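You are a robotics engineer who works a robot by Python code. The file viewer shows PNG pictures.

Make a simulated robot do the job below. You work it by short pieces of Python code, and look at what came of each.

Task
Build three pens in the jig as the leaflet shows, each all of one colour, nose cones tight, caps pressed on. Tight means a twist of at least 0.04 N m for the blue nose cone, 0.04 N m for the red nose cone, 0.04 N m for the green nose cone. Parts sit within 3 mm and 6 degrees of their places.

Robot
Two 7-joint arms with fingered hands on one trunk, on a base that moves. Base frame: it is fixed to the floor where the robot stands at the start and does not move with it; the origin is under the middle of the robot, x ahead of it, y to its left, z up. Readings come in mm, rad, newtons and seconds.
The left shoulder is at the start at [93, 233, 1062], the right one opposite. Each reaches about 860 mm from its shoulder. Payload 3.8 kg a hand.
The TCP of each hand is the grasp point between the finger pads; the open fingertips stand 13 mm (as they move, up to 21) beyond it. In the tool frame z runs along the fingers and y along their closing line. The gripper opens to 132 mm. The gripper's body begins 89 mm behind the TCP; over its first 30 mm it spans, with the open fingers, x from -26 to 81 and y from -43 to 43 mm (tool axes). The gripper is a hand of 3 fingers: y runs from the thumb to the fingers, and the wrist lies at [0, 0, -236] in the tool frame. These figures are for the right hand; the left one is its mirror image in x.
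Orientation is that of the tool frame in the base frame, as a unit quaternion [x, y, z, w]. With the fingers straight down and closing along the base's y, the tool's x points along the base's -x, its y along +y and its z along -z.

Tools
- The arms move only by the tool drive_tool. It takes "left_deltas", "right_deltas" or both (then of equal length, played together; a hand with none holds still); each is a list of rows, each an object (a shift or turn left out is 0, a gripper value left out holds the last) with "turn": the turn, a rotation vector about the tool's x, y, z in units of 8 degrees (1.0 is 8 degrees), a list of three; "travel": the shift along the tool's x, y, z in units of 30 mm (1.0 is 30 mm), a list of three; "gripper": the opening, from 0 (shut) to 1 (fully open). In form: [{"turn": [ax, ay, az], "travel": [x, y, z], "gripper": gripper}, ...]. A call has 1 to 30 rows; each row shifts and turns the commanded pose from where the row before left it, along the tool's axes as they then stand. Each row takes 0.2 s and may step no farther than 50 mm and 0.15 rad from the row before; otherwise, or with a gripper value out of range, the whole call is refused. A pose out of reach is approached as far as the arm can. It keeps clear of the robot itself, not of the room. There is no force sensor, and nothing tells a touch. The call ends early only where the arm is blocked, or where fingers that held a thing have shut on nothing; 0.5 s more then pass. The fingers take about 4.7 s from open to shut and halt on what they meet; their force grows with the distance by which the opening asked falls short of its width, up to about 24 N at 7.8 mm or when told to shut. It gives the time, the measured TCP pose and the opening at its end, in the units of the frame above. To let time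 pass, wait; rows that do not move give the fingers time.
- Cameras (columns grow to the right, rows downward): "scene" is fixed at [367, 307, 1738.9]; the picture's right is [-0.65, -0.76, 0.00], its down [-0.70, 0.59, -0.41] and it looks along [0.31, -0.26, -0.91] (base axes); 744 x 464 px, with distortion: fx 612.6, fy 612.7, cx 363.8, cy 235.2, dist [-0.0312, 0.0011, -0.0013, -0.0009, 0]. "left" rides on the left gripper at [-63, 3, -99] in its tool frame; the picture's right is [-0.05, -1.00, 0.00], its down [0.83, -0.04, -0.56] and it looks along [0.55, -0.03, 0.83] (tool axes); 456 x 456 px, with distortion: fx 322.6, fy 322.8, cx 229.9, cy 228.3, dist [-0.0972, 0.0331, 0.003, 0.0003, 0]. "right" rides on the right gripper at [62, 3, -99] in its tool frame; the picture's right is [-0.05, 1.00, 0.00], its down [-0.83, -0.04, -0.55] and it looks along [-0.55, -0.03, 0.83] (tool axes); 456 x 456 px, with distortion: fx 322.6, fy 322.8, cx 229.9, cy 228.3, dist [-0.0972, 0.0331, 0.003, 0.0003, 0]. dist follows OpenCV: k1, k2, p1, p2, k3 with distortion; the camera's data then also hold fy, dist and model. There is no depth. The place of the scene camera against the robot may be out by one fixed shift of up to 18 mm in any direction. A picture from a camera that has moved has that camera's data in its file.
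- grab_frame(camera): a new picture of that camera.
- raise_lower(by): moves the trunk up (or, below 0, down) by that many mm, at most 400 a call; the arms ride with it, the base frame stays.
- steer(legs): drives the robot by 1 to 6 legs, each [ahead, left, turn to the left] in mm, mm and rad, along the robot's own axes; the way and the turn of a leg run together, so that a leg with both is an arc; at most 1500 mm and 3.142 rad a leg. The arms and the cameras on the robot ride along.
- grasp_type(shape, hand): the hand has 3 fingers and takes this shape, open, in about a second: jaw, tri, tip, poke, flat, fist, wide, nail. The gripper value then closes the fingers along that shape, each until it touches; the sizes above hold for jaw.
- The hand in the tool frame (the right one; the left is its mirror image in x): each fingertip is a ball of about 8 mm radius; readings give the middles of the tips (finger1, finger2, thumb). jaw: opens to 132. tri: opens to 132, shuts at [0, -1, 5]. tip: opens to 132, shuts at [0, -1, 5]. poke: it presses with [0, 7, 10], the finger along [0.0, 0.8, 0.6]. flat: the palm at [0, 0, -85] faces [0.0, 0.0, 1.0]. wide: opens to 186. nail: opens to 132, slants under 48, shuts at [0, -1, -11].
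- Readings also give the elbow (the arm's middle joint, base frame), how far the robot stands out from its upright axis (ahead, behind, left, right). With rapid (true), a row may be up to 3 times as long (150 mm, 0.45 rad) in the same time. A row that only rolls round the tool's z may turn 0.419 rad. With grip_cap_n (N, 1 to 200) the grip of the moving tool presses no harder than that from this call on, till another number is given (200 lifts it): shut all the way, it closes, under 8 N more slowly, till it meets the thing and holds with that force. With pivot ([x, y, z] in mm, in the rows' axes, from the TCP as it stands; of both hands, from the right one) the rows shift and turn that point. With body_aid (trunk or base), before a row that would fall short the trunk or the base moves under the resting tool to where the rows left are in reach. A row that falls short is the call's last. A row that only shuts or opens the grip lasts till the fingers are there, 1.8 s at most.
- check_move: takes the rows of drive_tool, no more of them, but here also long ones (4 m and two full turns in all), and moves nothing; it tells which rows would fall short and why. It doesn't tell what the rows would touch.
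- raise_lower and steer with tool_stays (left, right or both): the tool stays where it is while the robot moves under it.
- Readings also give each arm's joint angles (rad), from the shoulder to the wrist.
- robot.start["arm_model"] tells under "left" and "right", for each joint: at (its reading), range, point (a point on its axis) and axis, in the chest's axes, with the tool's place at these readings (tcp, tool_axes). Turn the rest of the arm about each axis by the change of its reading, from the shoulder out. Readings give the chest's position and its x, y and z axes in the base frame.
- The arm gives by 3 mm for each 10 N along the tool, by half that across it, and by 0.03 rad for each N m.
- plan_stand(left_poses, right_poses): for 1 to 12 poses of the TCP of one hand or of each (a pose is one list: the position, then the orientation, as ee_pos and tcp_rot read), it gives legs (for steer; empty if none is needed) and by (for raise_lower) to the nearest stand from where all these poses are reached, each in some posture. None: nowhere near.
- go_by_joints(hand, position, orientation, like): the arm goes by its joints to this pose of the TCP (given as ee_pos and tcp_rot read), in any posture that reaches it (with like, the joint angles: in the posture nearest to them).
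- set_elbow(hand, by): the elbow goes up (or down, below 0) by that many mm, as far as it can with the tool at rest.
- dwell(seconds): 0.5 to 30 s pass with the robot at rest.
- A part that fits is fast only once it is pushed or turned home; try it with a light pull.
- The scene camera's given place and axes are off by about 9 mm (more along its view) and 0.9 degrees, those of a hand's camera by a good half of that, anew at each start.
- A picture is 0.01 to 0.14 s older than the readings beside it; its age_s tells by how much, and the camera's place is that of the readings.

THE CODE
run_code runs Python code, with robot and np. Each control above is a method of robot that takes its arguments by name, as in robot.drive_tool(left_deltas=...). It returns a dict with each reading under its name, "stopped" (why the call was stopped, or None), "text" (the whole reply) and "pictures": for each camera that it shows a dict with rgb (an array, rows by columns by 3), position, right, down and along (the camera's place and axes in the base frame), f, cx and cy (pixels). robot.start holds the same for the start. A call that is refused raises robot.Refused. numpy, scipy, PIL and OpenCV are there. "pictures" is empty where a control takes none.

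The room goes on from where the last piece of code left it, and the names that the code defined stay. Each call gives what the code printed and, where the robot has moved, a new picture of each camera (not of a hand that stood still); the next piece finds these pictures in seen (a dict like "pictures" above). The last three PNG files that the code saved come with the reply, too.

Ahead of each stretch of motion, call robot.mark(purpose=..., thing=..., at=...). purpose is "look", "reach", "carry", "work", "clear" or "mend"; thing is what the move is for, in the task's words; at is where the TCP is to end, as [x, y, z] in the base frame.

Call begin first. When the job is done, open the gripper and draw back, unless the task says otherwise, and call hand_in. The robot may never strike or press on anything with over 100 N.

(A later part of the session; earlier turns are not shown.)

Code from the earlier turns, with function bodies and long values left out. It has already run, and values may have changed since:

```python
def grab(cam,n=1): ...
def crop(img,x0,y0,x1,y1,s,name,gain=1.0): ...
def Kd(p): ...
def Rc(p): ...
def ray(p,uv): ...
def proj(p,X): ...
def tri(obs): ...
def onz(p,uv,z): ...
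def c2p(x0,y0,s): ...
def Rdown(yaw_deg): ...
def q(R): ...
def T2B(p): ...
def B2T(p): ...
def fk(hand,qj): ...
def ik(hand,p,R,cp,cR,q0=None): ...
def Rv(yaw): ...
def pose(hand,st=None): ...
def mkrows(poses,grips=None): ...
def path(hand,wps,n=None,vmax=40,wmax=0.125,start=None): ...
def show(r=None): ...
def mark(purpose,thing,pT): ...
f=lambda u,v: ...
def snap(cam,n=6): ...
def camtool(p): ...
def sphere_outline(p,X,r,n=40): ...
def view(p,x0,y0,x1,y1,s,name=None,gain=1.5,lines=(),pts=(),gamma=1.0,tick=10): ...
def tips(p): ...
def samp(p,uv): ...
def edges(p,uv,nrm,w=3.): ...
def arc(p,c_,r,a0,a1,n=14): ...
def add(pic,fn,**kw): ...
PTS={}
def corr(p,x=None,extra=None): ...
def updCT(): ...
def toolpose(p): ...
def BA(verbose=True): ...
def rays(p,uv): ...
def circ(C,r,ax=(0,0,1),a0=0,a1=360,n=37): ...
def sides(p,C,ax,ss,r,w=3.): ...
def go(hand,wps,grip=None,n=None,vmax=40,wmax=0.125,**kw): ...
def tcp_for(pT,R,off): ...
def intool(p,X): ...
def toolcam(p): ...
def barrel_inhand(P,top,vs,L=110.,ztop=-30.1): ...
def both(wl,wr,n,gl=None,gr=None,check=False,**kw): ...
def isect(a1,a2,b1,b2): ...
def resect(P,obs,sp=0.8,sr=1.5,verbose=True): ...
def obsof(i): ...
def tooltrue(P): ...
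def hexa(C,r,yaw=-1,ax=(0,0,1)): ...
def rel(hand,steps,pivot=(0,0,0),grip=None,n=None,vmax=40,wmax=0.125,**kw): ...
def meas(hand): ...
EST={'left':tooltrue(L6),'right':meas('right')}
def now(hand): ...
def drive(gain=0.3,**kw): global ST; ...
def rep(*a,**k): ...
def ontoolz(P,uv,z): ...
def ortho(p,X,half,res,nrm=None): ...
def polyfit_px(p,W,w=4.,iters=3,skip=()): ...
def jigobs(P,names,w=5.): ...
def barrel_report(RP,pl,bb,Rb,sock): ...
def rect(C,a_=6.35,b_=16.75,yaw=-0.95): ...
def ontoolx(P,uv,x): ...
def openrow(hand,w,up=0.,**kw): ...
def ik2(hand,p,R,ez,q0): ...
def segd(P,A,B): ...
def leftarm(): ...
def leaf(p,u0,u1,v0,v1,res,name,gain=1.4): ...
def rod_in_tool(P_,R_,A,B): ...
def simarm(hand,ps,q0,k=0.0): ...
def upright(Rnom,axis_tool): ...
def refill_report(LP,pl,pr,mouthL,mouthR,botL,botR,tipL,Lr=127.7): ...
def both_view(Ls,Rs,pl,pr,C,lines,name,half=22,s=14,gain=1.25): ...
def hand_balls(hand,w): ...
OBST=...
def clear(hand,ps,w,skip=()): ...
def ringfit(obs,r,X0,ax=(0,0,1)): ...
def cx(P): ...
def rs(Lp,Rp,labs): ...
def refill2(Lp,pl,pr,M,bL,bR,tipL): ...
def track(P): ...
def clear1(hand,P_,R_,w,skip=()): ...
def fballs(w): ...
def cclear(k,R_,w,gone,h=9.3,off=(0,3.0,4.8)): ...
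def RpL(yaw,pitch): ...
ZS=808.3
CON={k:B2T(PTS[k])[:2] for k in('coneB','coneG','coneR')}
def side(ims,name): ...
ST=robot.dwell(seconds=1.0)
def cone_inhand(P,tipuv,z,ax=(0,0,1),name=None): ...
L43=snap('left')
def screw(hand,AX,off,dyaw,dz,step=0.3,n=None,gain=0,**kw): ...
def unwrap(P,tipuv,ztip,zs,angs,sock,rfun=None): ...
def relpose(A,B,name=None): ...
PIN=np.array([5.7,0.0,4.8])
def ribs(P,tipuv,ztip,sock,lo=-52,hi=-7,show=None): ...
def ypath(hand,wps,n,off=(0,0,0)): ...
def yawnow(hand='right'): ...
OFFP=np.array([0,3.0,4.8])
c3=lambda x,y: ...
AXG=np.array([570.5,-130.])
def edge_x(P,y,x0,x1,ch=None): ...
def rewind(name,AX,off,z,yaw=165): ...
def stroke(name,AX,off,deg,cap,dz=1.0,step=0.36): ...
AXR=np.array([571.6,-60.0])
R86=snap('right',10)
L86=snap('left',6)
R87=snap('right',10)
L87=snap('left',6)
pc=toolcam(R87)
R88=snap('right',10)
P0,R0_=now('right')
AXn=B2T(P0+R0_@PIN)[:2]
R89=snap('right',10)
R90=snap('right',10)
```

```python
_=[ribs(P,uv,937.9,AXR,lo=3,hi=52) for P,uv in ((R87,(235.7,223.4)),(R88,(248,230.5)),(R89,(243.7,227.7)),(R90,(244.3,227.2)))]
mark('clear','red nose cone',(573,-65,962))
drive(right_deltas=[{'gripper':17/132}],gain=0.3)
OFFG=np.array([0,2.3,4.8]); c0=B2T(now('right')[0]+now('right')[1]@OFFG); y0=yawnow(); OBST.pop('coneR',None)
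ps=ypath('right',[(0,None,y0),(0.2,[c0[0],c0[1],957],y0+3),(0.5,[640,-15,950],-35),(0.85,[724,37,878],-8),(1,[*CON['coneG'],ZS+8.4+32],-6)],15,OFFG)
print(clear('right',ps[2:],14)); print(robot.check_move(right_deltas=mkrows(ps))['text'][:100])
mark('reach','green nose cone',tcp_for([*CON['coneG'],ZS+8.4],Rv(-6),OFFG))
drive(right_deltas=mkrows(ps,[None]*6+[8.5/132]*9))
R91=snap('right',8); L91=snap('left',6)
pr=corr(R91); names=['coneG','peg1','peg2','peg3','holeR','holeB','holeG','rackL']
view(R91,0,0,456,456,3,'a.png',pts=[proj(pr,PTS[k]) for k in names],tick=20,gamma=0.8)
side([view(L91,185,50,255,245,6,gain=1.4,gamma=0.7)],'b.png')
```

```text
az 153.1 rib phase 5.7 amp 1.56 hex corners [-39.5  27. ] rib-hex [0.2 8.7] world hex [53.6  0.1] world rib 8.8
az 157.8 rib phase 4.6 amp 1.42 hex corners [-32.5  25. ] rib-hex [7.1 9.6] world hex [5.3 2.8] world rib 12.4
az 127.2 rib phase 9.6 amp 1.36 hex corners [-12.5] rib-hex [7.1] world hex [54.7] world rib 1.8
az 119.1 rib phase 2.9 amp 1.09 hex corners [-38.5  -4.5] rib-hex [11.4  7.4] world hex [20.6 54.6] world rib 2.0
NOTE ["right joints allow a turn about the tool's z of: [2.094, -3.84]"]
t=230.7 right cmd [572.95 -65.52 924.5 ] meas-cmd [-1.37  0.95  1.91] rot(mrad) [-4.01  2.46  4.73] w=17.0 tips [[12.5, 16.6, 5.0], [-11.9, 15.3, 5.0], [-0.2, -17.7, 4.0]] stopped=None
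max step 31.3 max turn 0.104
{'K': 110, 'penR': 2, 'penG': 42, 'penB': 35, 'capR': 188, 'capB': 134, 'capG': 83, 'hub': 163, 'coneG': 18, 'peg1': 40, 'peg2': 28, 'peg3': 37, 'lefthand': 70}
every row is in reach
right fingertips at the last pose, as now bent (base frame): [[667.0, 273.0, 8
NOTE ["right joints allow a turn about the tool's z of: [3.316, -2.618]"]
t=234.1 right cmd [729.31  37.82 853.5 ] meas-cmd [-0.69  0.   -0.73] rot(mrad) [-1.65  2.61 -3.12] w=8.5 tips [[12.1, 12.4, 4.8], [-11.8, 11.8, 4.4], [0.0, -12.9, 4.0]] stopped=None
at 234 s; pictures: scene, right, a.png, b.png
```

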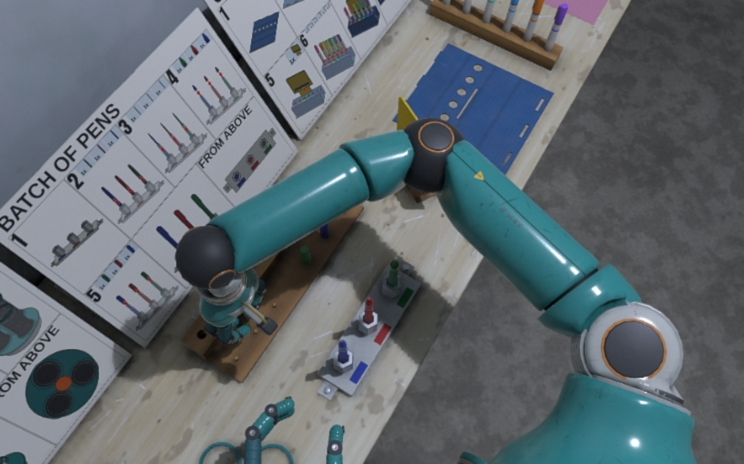

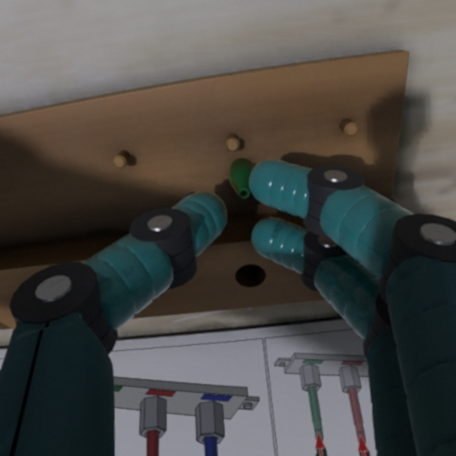

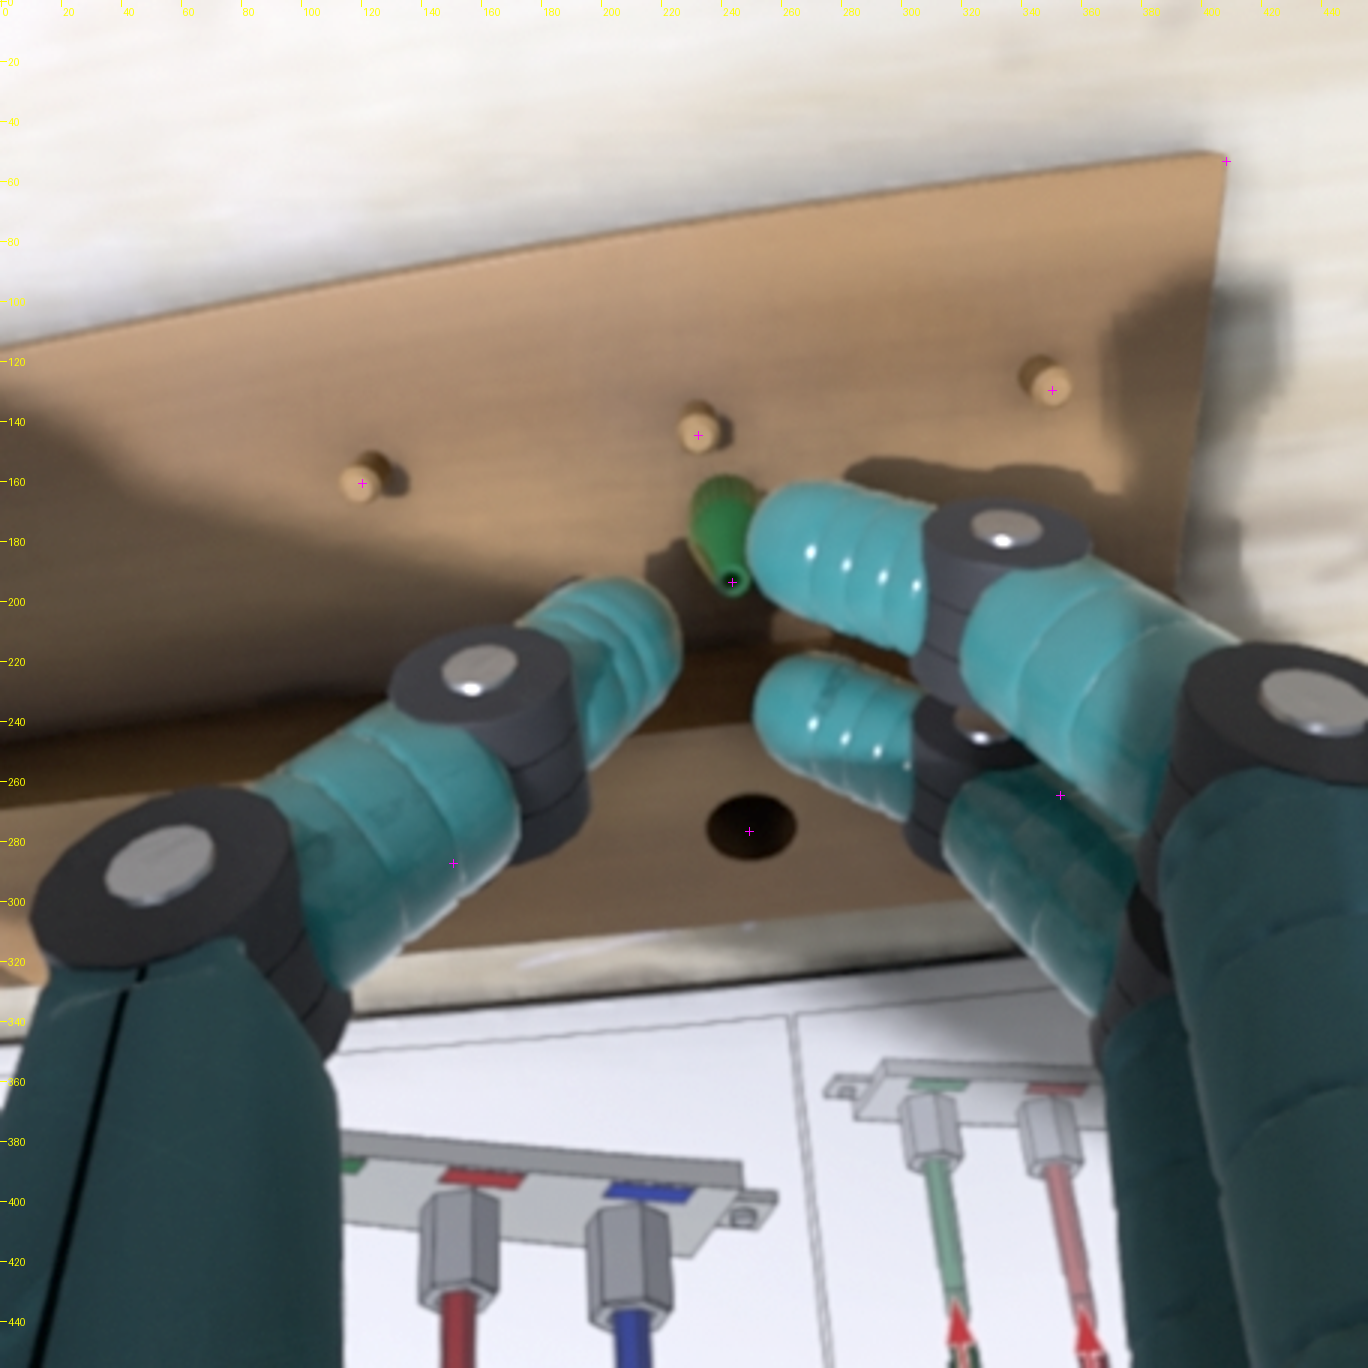

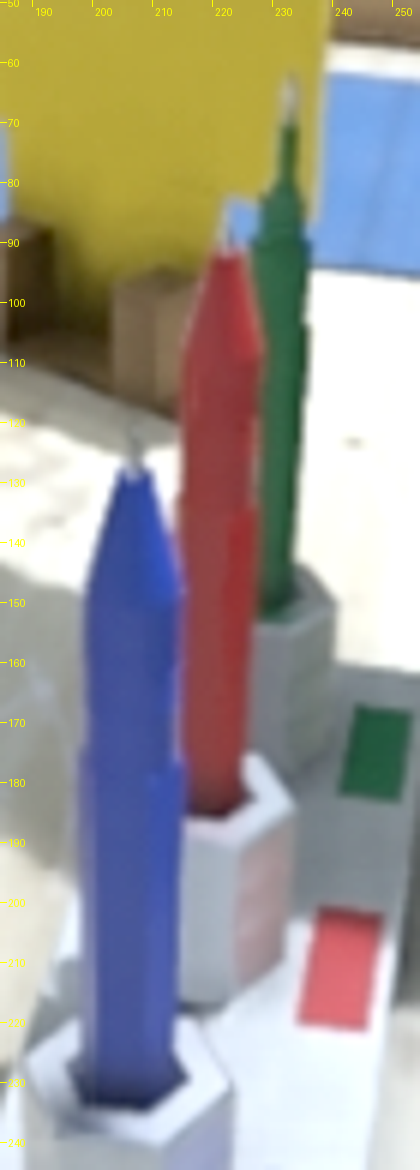

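```python
pr=resect(R91,{'coneG':c3(732,581),'peg2':c3(697,433.5),'peg1':c3(359,484),'peg3':c3(1051,386),'holeB':c3(751.5,827),'rackL':c3(1227,152)})
Pt,Rt=tooltrue(R91); print(B2T(Pt),B2T(EST['right'][0]),Rt.T@(PTS['coneG']-Pt)); EST['right']=(Pt,Rt)
print('step edge',[B2T(onz(pr,c3(*u),830.8)) for u in ((700,729),(100,796))])
tg=tcp_for([*CON['coneG'],ZS+8.1],Rv(-6),OFFG)
go('right',[(tg,Rv(-6))],n=5,gain=0)
R92=snap('right',8); pc=toolcam(R92)
view(R92,180,130,320,290,6,'a.png',gain=2.2,gamma=0.7,pts=[proj(pc,np.array([0,2.3,4.8+8.4-24]))],lines=[proj(pc,circ(np.array([0,2.3,13.2]),6))])
```

```text
resect [ 0.25  0.44 -0.56  1.18 -1.58 -6.06] rms 0.47
[728.65  38.08 852.38] [729.1   37.83 853.28] [-0.68  2.15 20.25]
step edge [array([754.2 ,  31.77, 830.8 ]), array([751.31, -66.65, 830.8 ])]
NOTE ["right joints allow a turn about the tool's z of: [3.316, -2.618]"]
t=235.4 right cmd [729.31  37.82 821.2 ] meas-cmd [-0.46  0.35  1.08] rot(mrad) [-1.    3.14  3.41] w=9.1 tips [[12.1, 12.4, 4.8], [-11.8, 11.8, 4.4], [0.0, -12.9, 4.0]] stopped=None
at 235 s; pictures: scene, right, a.png
```

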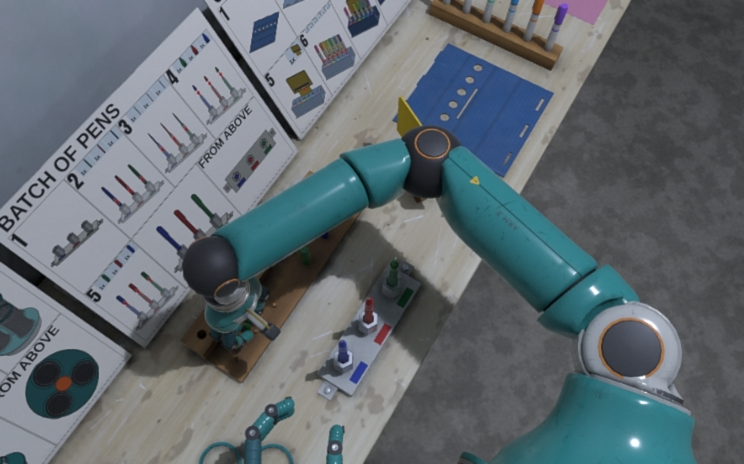

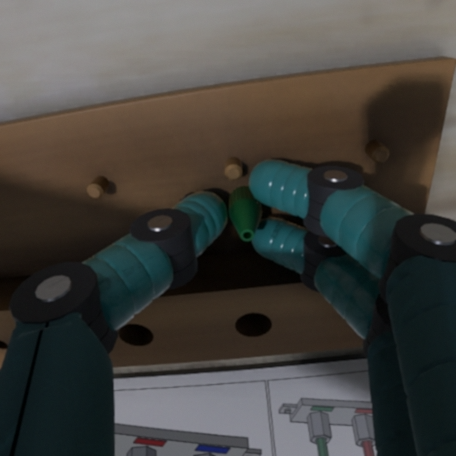

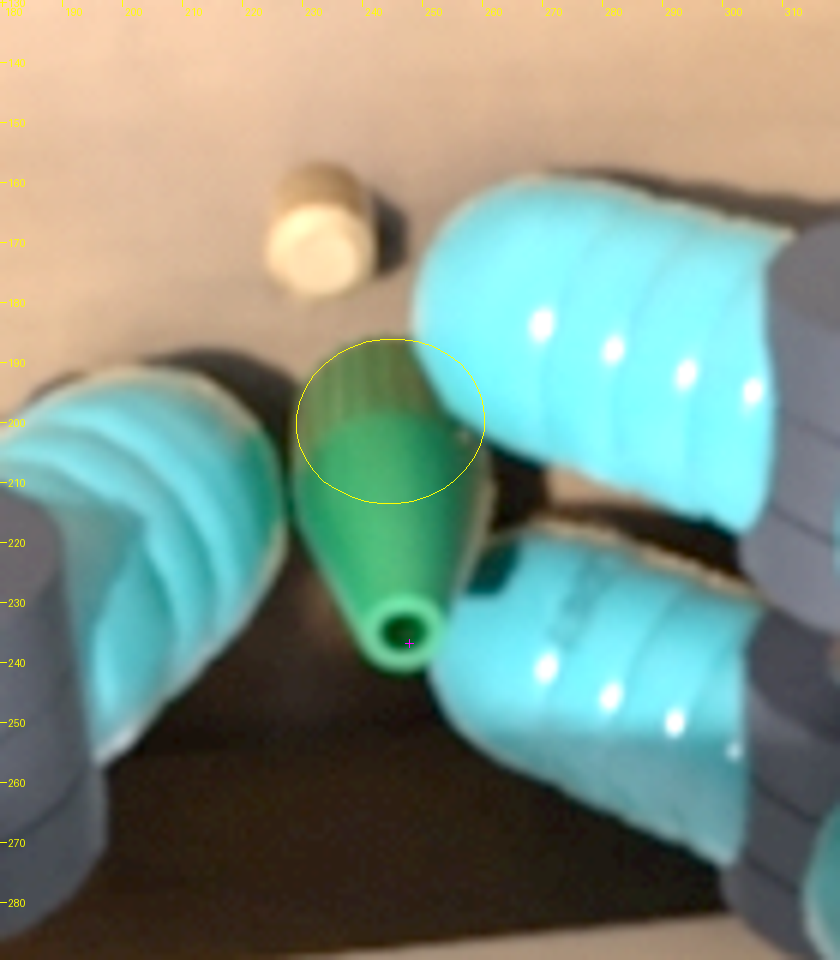

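```python
drive(right_deltas=[{'gripper':0.0}],grip_cap_n=3,gain=0)
R93=snap('right',8)
mark('carry','green nose cone',tcp_for([*AXG,957],Rv(165),OFFP))
rel('right',[((0,0,16),None)],n=3)
R94=snap('right',8)
side([view(x,200,150,300,270,7,gain=2.0,gamma=0.7) for x in (R93,R94)],'a.png')
```

```text
NOTE ["right joints allow a turn about the tool's z of: [3.316, -2.618]"]
t=236.4 right cmd [729.31  37.82 821.2 ] meas-cmd [0.14 0.6  2.03] rot(mrad) [-0.51  2.99  3.62] w=0.0 tips [[11.4, 7.6, 5.8], [-12.1, 8.7, 6.1], [0.0, -9.0, 3.7]] stopped=None
NOTE ["right joints allow a turn about the tool's z of: [3.316, -2.618]"]
t=237.4 right cmd [729.31  37.82 837.2 ] meas-cmd [-0.1  -0.37  1.22] rot(mrad) [-1.63  2.61  3.67] w=0.0 tips [[11.9, 6.5, 4.9], [-12.1, 8.7, 6.1], [0.0, -9.0, 3.7]] stopped=None
at 237 s; pictures: scene, right, a.png
```

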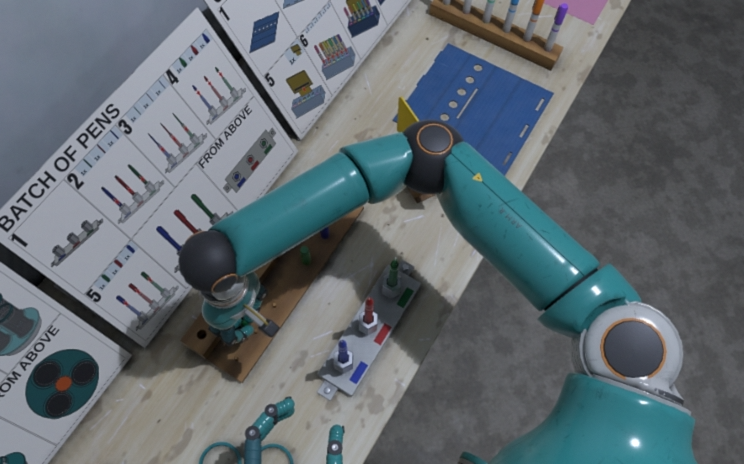

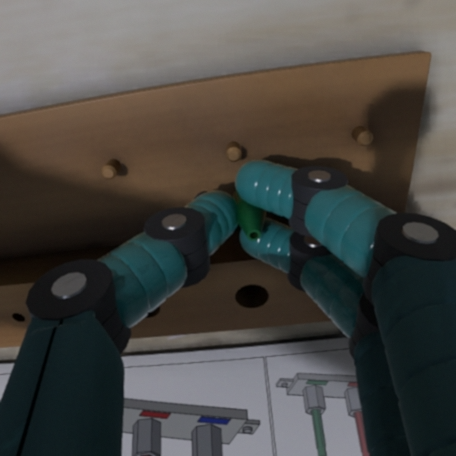

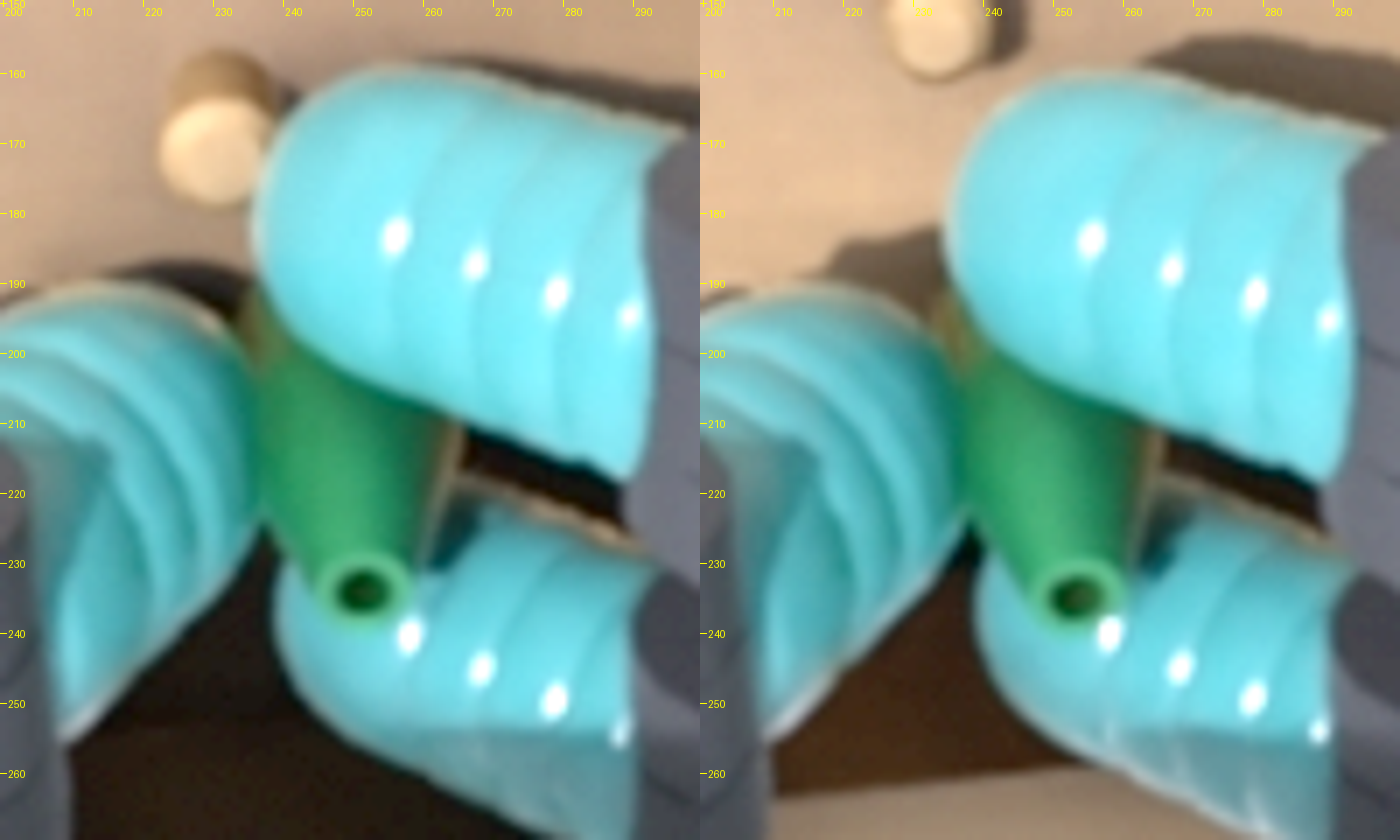

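```python
AXG=np.array([570.3,-129.9]); cbt=np.array([0.1,3.4,14.0])
c0=B2T(now('right')[0]+now('right')[1]@cbt); OBST.pop('coneG',None)
ps=ypath('right',[(0,None,yawnow()),(0.2,[c0[0]-14,c0[1]-12,885],15),(0.7,[612,-92,956],125),(1,[*AXG,947.5],168)],17,cbt)
print(clear('right',ps,0)); t_=robot.check_move(right_deltas=mkrows(ps))['text']; print(t_[:400])
if t_.startswith('every row'):
    drive(right_deltas=mkrows(ps),rapid=True)
    R95=snap('right',8); L95=snap('left',8)
    side([view(R95,190,100,310,260,6,gain=1.6,gamma=0.7),view(L95,205,30,260,105,12.8,gain=1.4,gamma=0.7)],'a.png')
```

```text
max step 26.4 max turn 0.249
{'K': 97, 'penR': 32, 'penG': 7, 'penB': 64, 'capR': 164, 'capB': 135, 'capG': 82, 'hub': 163, 'peg1': 35, 'peg2': 11, 'peg3': 32, 'lefthand': 84}
right hand would fall short: row 16, 17 (row 16: joint 6, 7 at its end (1 is at the shoulder); short by 11.0 mm and 0.157 rad; another posture of the arm reaches the last pose; with body_aid the robot looks for a place from which the rows are in reach)
right fingertips at the last pose, as now bent (base frame): [[596.0, 48.0, 958.0], [573.0, 44.0, 957.0], [583.0, 62.0, 959.0]]
at 237 s; pictures: scene
```

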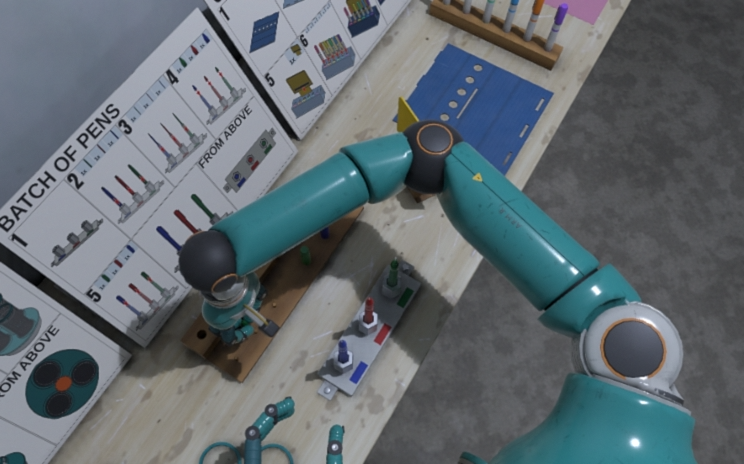

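```python
for ye in (160,155,150,145,140):
    ps=ypath('right',[(0,None,yawnow()),(0.2,[c0[0]-14,c0[1]-12,885],15),(0.7,[612,-92,956],ye-40),(1,[*AXG,947.5],ye)],16,cbt)
    t_=robot.check_move(right_deltas=mkrows(ps)+[{'travel':[0,0,1.1]}]+[{'turn':[0,0,10.]}]*4+[{'turn':[0,0,.625]}]*8)['text']; print(ye,t_[:260])
```

```text
max step 28.3 max turn 0.255
160 right hand would fall short: row 16, 17 (row 16: joint 6, 7 at its end (1 is at the shoulder); short by 5.0 mm and 0.07 rad; another posture of the arm reaches the last pose; with body_aid the robot looks for a place from which the rows are in reach)
right fin
max step 28.4 max turn 0.242
155 every row is in reach
right fingertips at the last pose, as now bent (base frame): [[596.0, 45.0, 925.0], [572.0, 47.0, 924.0], [586.0, 63.0, 926.0]]
max step 28.4 max turn 0.23
150 right hand would fall short: row 29 (row 29: joint 1, 7 at its end (1 is at the shoulder); short by 2.0 mm and 0.087 rad; another posture of the arm reaches the last pose; with body_aid the robot looks for a place from which the rows are in reach)
right finger
max step 28.4 max turn 0.218
145 right hand would fall short: row 28, 29 (row 28: joint 1, 7 at its end (1 is at the shoulder); short by 1.0 mm and 0.087 rad; another posture of the arm reaches the last pose; with body_aid the robot looks for a place from which the rows are in reach)
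right fi
max step 28.4 max turn 0.206
140 right hand would fall short: row 27, 28, 29 (row 27: joint 1, 7 at its end (1 is at the shoulder); short by 2.0 mm and 0.087 rad; another posture of the arm reaches the last pose; with body_aid the robot looks for a place from which the rows are in reach)
righ
at 237 s; pictures: scene
```

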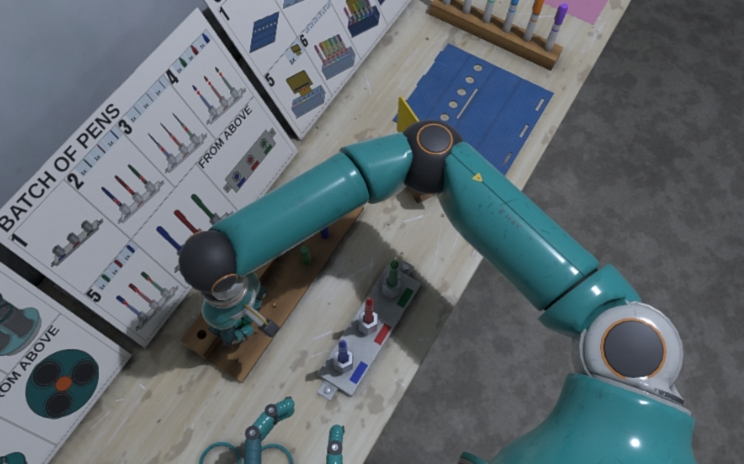

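```python
ps=ypath('right',[(0,None,yawnow()),(0.2,[c0[0]-14,c0[1]-12,885],15),(0.7,[612,-92,956],110),(1,[*AXG,947.5],148)],16,cbt)
print(clear('right',ps,0))
drive(right_deltas=mkrows(ps),rapid=True)
R95=snap('right',8); L95=snap('left',8)
pr=resect(R95,jigobs(R95,['labR','labB','sockR','sockG','sockB'])); Pt,Rt=tooltrue(R95); print(B2T(Pt),B2T(EST['right'][0]),'cone base',B2T(Pt+Rt@cbt)); cw=B2T(Pt+Rt@cbt)
side([view(R95,205,130,285,250,8,gain=1.6,gamma=0.7,lines=[proj(pr,circ(T2B([*cw[:2],913.8]),5.7)),proj(pr,circ(T2B(cw),6))]),view(L95,205,30,260,105,12.8,gain=1.4,gamma=0.7)],'a.png')
```

```text
max step 28.4 max turn 0.23
{'K': 96, 'penR': 31, 'penG': 7, 'penB': 64, 'capR': 165, 'capB': 135, 'capG': 82, 'hub': 163, 'peg1': 35, 'peg2': 11, 'peg3': 32, 'lefthand': 84}
NOTE ["right joints allow a turn about the tool's z of: [5.934, 0.0]"]
t=241.0 right cmd [ 572.02 -126.96  961.5 ] meas-cmd [ 1.25 -0.86  1.21] rot(mrad) [-3.25 -3.89  8.75] w=0.0 tips [[11.9, 6.5, 4.9], [-12.1, 8.7, 6.1], [0.0, -9.0, 3.7]] stopped=None
  labR [-0.47  1.2 ] 0.1;  labB [-0.38  1.18] 0.28;  sockR [-1.43  1.58] 0.2;  sockG [-0.6   2.08] 0.29;  sockB [-1.06  1.85] 0.29;
resect [ 0.67 -0.73 -1.01  0.06 -0.14  0.37] rms 0.3
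[ 573.52 -128.97  961.69] [ 572.39 -127.22  961.86] cone base [ 571.89 -131.98  947.7 ]
at 241 s; pictures: scene, right, a.png
```

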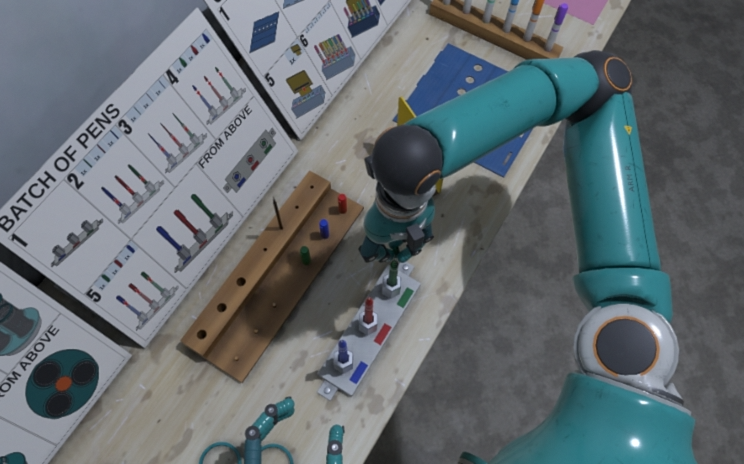

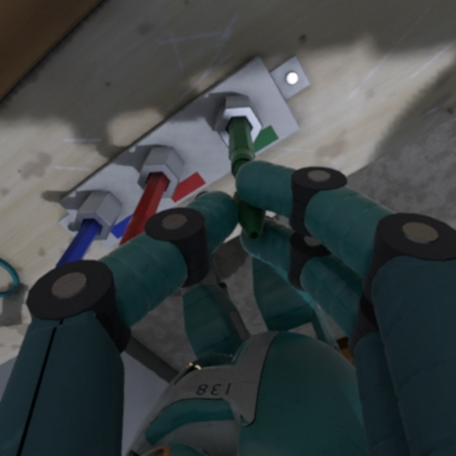

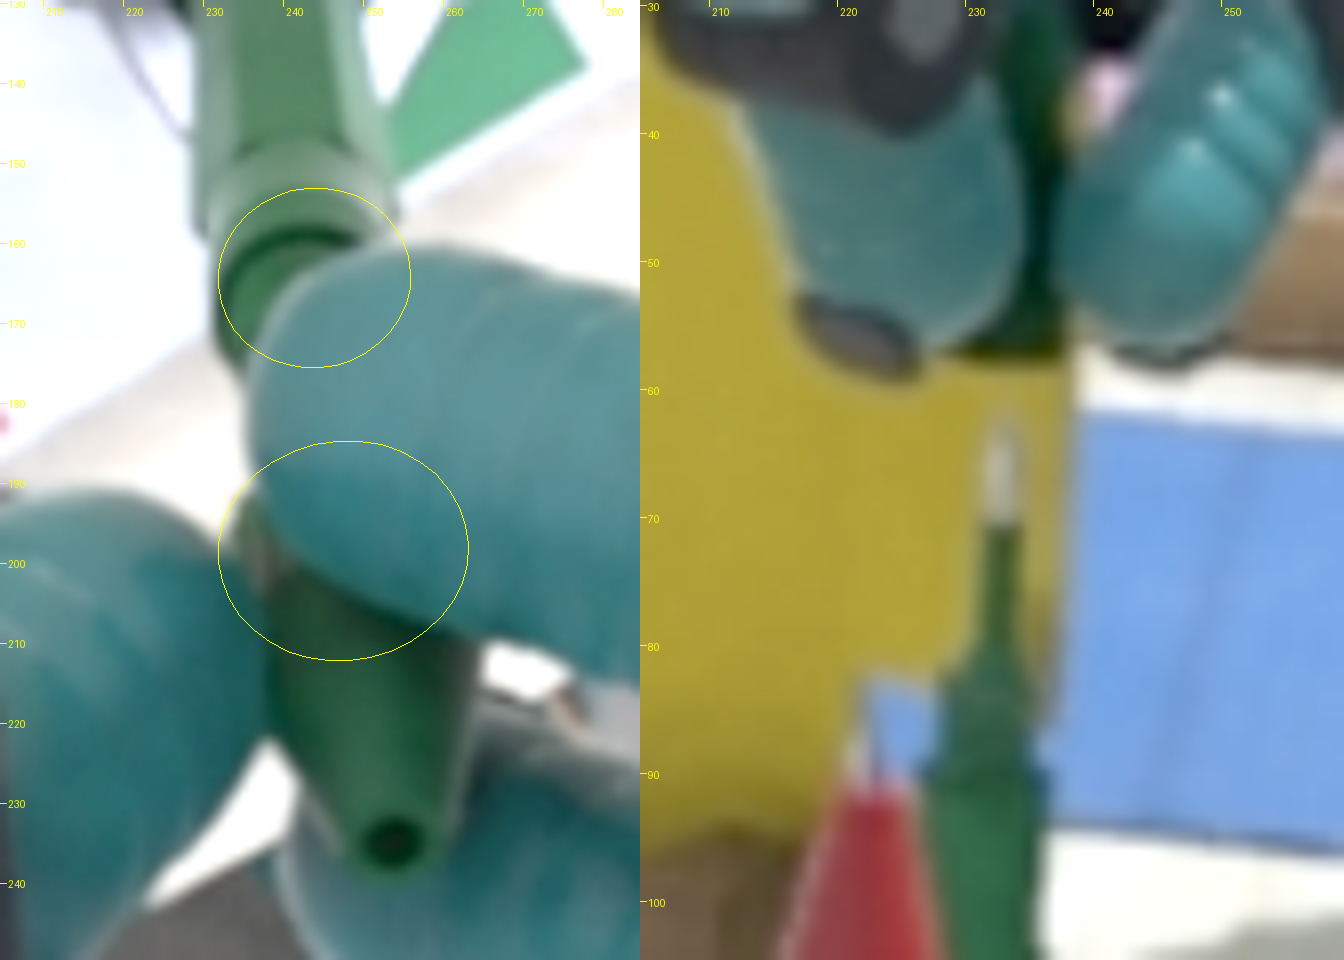

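```python
L95['extra']=L43['extra']; pl=corr(L95,None,L95['extra'])
def ballring(p_,C,r=8): return proj(p_,circ(C,r,C-p_['position']))
tips=[Pt+Rt@np.array(t) for t in ST['right_fingertips']]
ls=[proj(pl,circ(Pt+Rt@np.array([0.1,3.8,14]),6)),proj(pl,circ(Pt+Rt@np.array([0.15,4.1,-10]),2.4)),proj(pl,circ(T2B([*AXG,913.8]),5.7)),proj(pl,circ(T2B([*AXG,922.3]),4.25))]+[ballring(pl,t) for t in tips[1:]]
side([view(L95,210,22,260,100,13,gain=1.8,gamma=0.6),view(L95,210,22,260,100,13,gain=1.8,gamma=0.6,lines=ls)],'a.png')
for y in (54,55,56,57): print(y,edge_x(L95,y,224,231),edge_x(L95,y,236,242))
for y in (84,86,88,93,96,99,102): print(y,edge_x(L95,y,224,230),edge_x(L95,y,233,239))
print([proj(pl,T2B([*AXG,z])).round(2) for z in (948,920,905)])
```

```text
54 224.85 237.95
55 225.45 237.95
56 229.65 238.0
57 226.25 238.35
84 227.75 237.35
86 227.7 236.9
88 227.6 235.4
93 226.6 236.55
96 226.7 236.3
99 227.4 236.15
102 227.95 235.95
[array([233.13,  56.55]), array([231.53,  84.7 ]), array([230.73,  98.69])]
at 241 s; pictures: a.png
```

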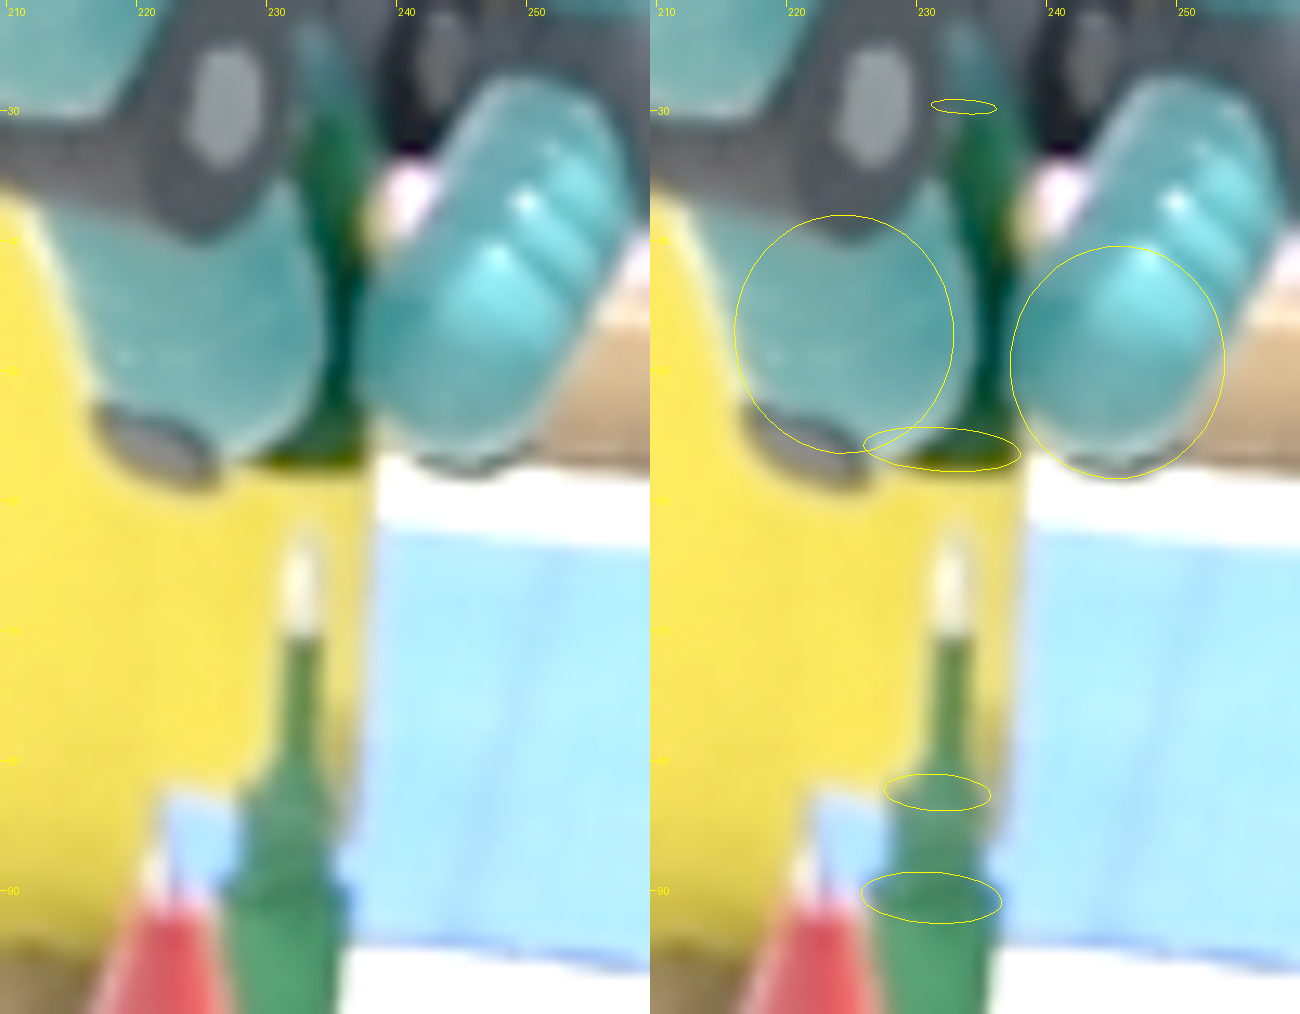

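```python
EST['right']=(Pt,Rt); cbt=np.array([-0.5,3.8,14.0])
mark('carry','green nose cone',tcp_for([*AXG,916.5],Rv(148),cbt))
rel('right',[((-0.9,1.5,-6),None),((-0.9,1.5,-23.4),None)],n=5)
R96=snap('right',8); L96=snap('left',8)
pr=resect(R96,jigobs(R96,['labR','labB','sockR','sockG','sockB'])); Pt,Rt=tooltrue(R96); print(B2T(Pt),B2T(EST['right'][0]),'cone base',B2T(Pt+Rt@cbt)); cw=B2T(Pt+Rt@cbt)
for P in (R95,R96):
    p_=corr(P,None,P['extra']); o=sides(p_,T2B([*AXG,0]),(0,0,1),[858,864,870,876,882],6.3,2.5); print(((o[1]+o[2])/2).round(2),(o[2]-o[1]).round(1),B2T(o[4]))
print('shoulder',B2T(onz(corr(R95,None,R95['extra']),(243.0,168.9),913.8)))
side([view(R96,205,130,285,250,8,gain=1.6,gamma=0.7,lines=[proj(pr,circ(T2B([*cw[:2],899.5]),5.7))]),view(L96,210,50,260,110,16,gain=1.8,gamma=0.6)],'a.png')
```

```text
NOTE ["right joints allow a turn about the tool's z of: [5.934, 0.0]"]
t=242.2 right cmd [ 572.62 -127.47  938.29] meas-cmd [0.16 1.24 0.83] rot(mrad) [ 1.39 -0.33 -1.75] w=0.0 tips [[11.9, 6.5, 4.9], [-12.1, 8.7, 6.1], [0.0, -9.0, 3.7]] stopped=None
  labR [-0.71  0.85] 0.25;  labB [-0.91  0.7 ] 0.11;  sockR [-2.03  1.29] 0.21;  sockG [-1.16  1.53] 0.32;  sockB [-0.68  2.5 ] 0.74;
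resect [ 0.51 -0.88 -0.58 -0.37  0.43 -0.6 ] rms 0.52
[ 573.05 -127.43  939.09] [ 572.67 -127.09  938.54] cone base [ 570.68 -130.47  925.09]
[0.31 0.3  0.29 0.23 0.22] [13.6 13.5 13.6 13.3 14. ] [-0.48 -0.88  0.  ]
[ 0.16  0.24  0.23 -0.58  0.37] [13.9 13.6 13.5 11.6 13.6] [-0.47 -0.88  0.  ]
shoulder [ 570.25 -130.41  913.8 ]
at 242 s; pictures: scene, right, a.png
```

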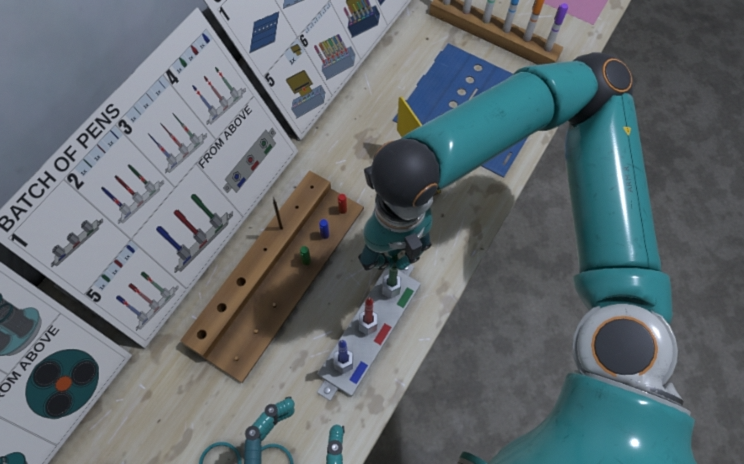

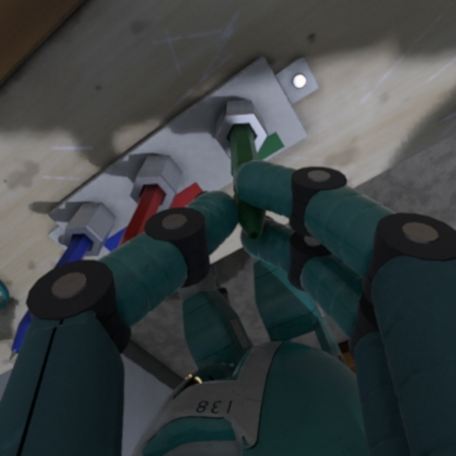

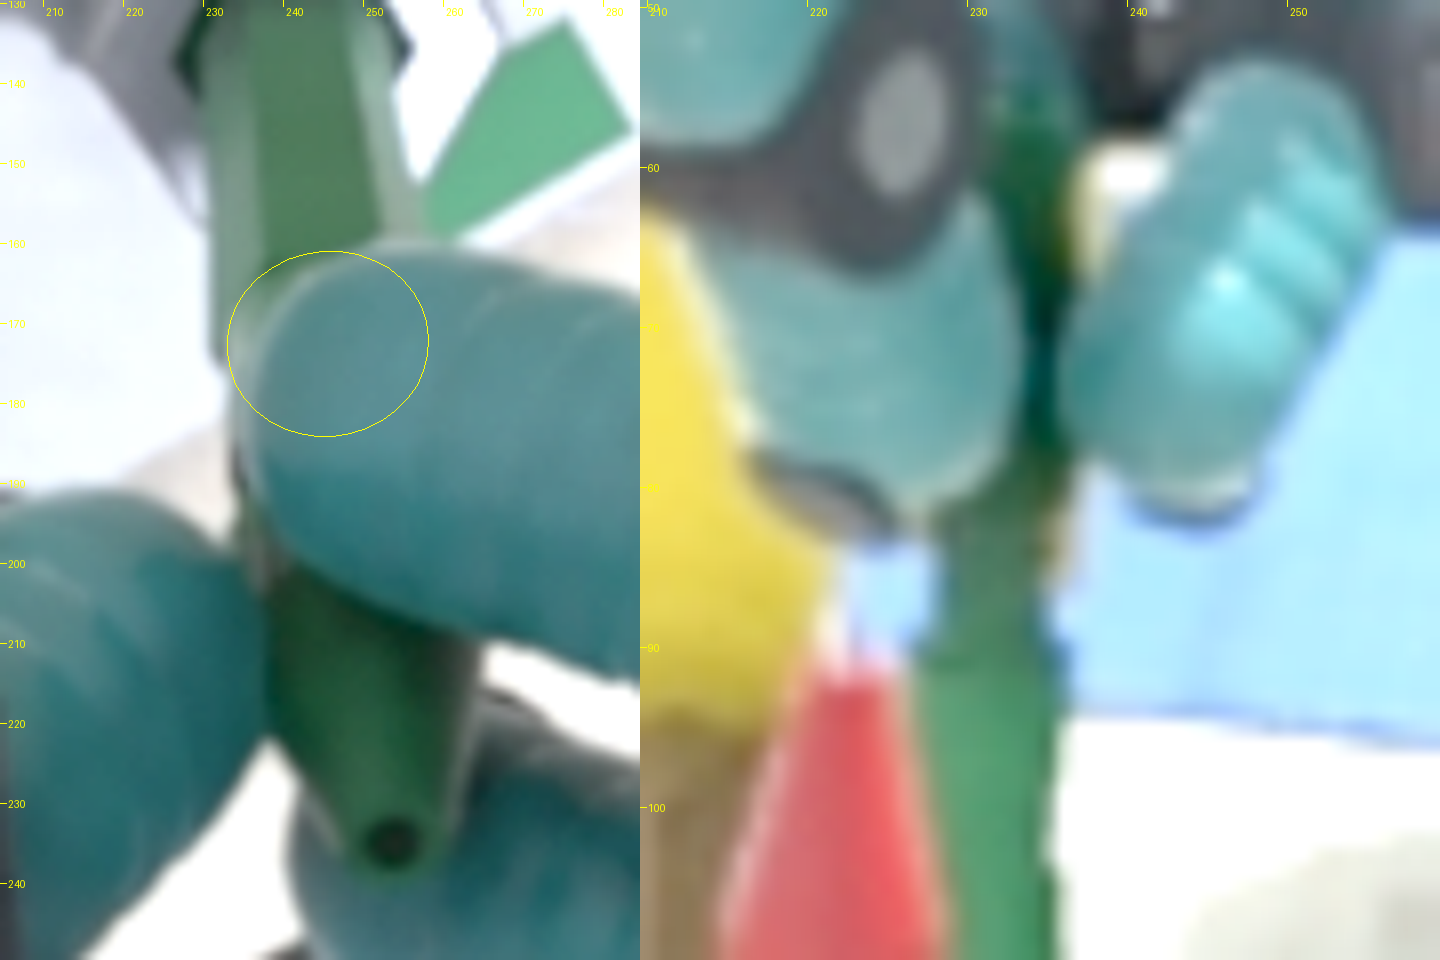

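```python
EST['right']=(Pt,Rt); P0,R0_=now('right'); print('meas-true',B2T(meas('right')[0]-P0))
rows=[{'travel':[float(x) for x in R0_.T@T2B(d)/30]} for d in ((-0.5,0.45,-1.0),(0,0,-2.0),(0,0,-2.2))]
drive(right_deltas=rows,gain=0)
R97=snap('right',8); L97=snap('left',8)
side([view(R97,205,130,285,250,8,gain=1.6,gamma=0.7),view(L97,210,50,260,110,16,gain=1.8,gamma=0.6)],'a.png')
```

```text
meas-true [-0.27  1.21  0.03]
NOTE ["right joints allow a turn about the tool's z of: [5.934, 0.0]"]
t=243.1 right cmd [ 572.55 -126.98  933.89] meas-cmd [-0.36  1.15  2.28] rot(mrad) [ 1.61 -1.73  0.45] w=0.0 tips [[11.9, 6.5, 4.9], [-12.1, 8.7, 6.1], [0.0, -9.0, 3.7]] stopped=None
at 243 s; pictures: scene, right, a.png
```

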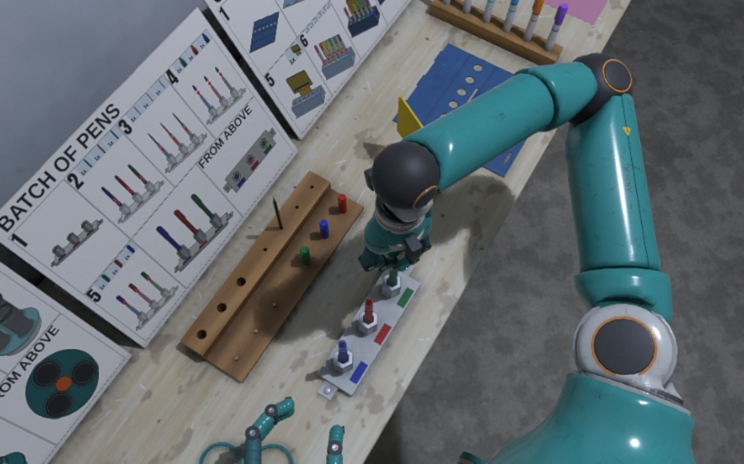

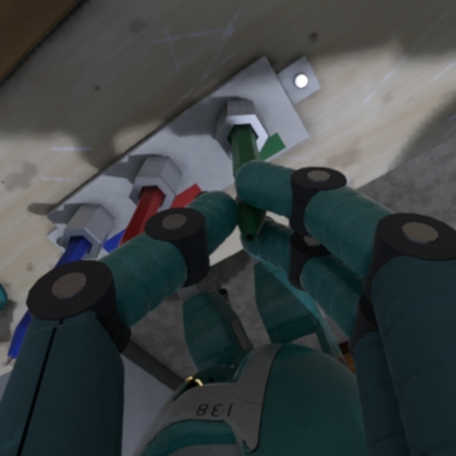

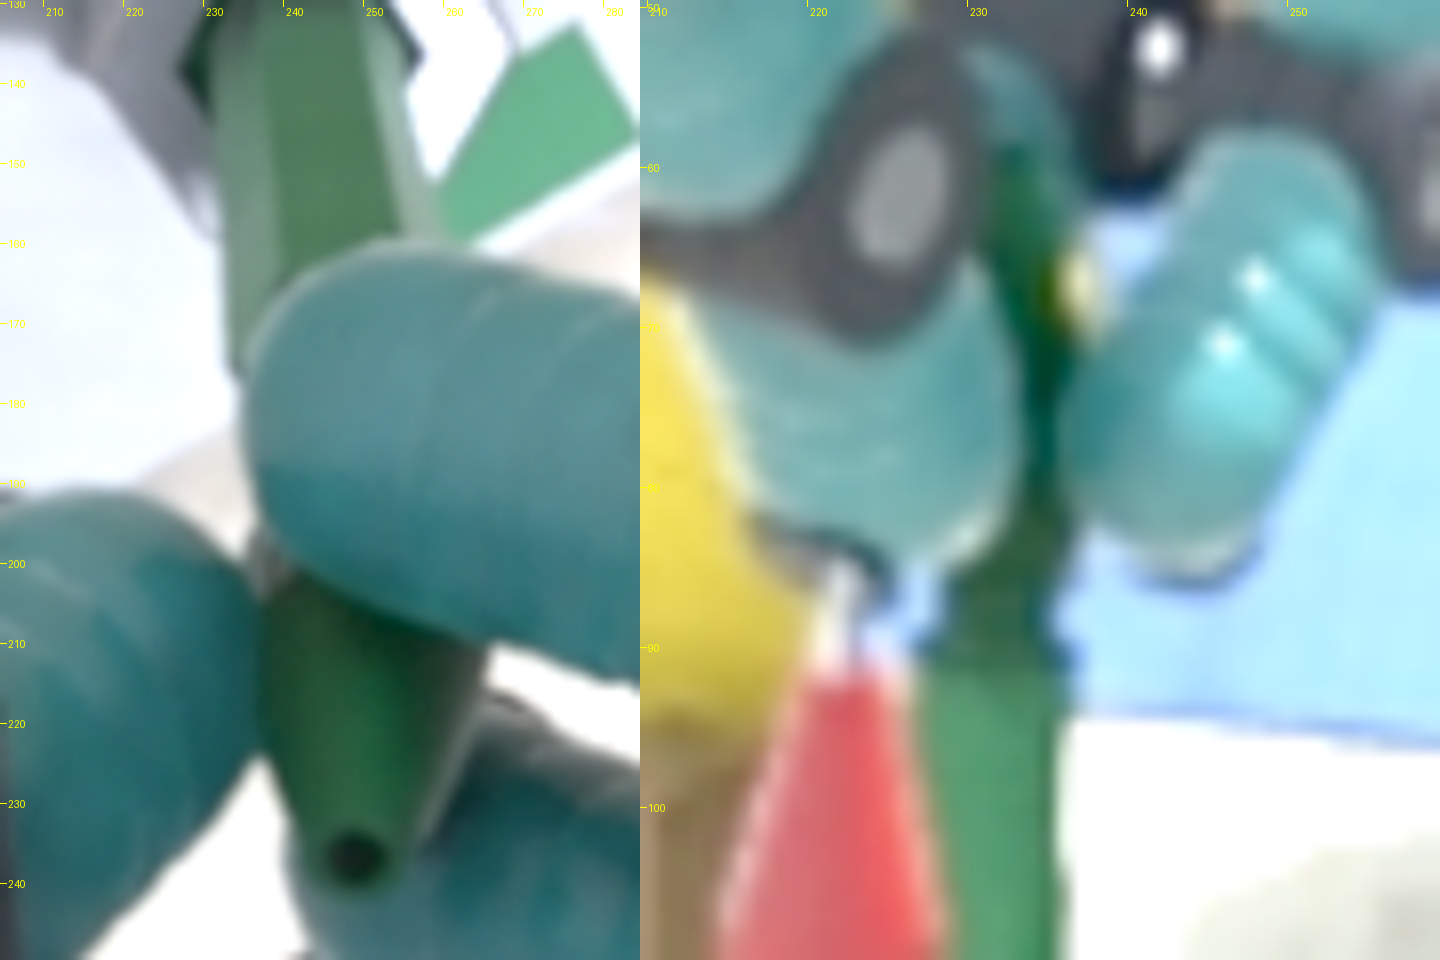

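```python
mark('mend','green nose cone',tcp_for([*AXG,916.5],Rv(148),cbt))
rel('right',[((-0.4,-0.3,3.2),None)],n=1,gain=0)
R98=snap('right',16); L98=snap('left',16)
side([view(R96,225,160,275,245,11,gain=1.6,gamma=0.7),view(R98,225,160,275,245,11,gain=1.6,gamma=0.7)],'a.png')
side([view(x,218,68,246,100,26,gain=1.5,gamma=0.7) for x in (L96,L98)],'b.png')
for nm,P in (('92',R92),('94',R94),('95',R95),('96',R96),('97',R97),('98',R98)):
    print(nm,'cone left',[edge_x(P,y,225,238) for y in (188,190,192,194,196,198)],'right',[edge_x(P,y,259,270) for y in (211,212,213,214)],'barrel',[(edge_x(P,y,226,237),edge_x(P,y,250,262)) for y in (148,152)])
```

```text
NOTE ["right joints allow a turn about the tool's z of: [5.934, 0.0]"]
t=243.7 right cmd [ 572.15 -127.28  937.09] meas-cmd [-1.27  0.16 -0.1 ] rot(mrad) [ 1.58 -2.21  1.26] w=0.0 tips [[11.9, 6.5, 4.9], [-12.1, 8.7, 6.1], [0.0, -9.0, 3.7]] stopped=None
92 cone left [235.55, 232.85, 228.1, 229.1, 229.05, 228.55] right [262.15, 262.0, 261.7, 261.5] barrel [(228.75, 251.95), (228.15, 251.45)]
94 cone left [235.2, 235.95, 237.0, 229.35, 230.75, 234.3] right [267.55, 265.9, 265.9, 265.85] barrel [(228.75, 251.15), (226.95, 255.2)]
95 cone left [235.7, 235.9, 234.25, 233.8, 233.2, 233.75] right [265.25, 265.2, 265.1, 265.0] barrel [(228.0, 261.0), (228.3, 255.65)]
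96 cone left [233.0, 233.3, 233.8, 233.75, 233.2, 233.75] right [265.25, 265.2, 265.1, 265.05] barrel [(230.1, 255.45), (230.15, 258.05)]
97 cone left [235.15, 235.8, 236.05, 236.5, 235.7, 235.2] right [265.9, 265.9, 265.8, 265.5] barrel [(231.55, 257.3), (231.4, 260.0)]
98 cone left [234.6, 234.35, 234.75, 234.75, 234.15, 234.25] right [265.35, 265.25, 265.15, 265.25] barrel [(236.0, 257.65), (228.95, 251.45)]
at 244 s; pictures: scene, a.png, b.png
```

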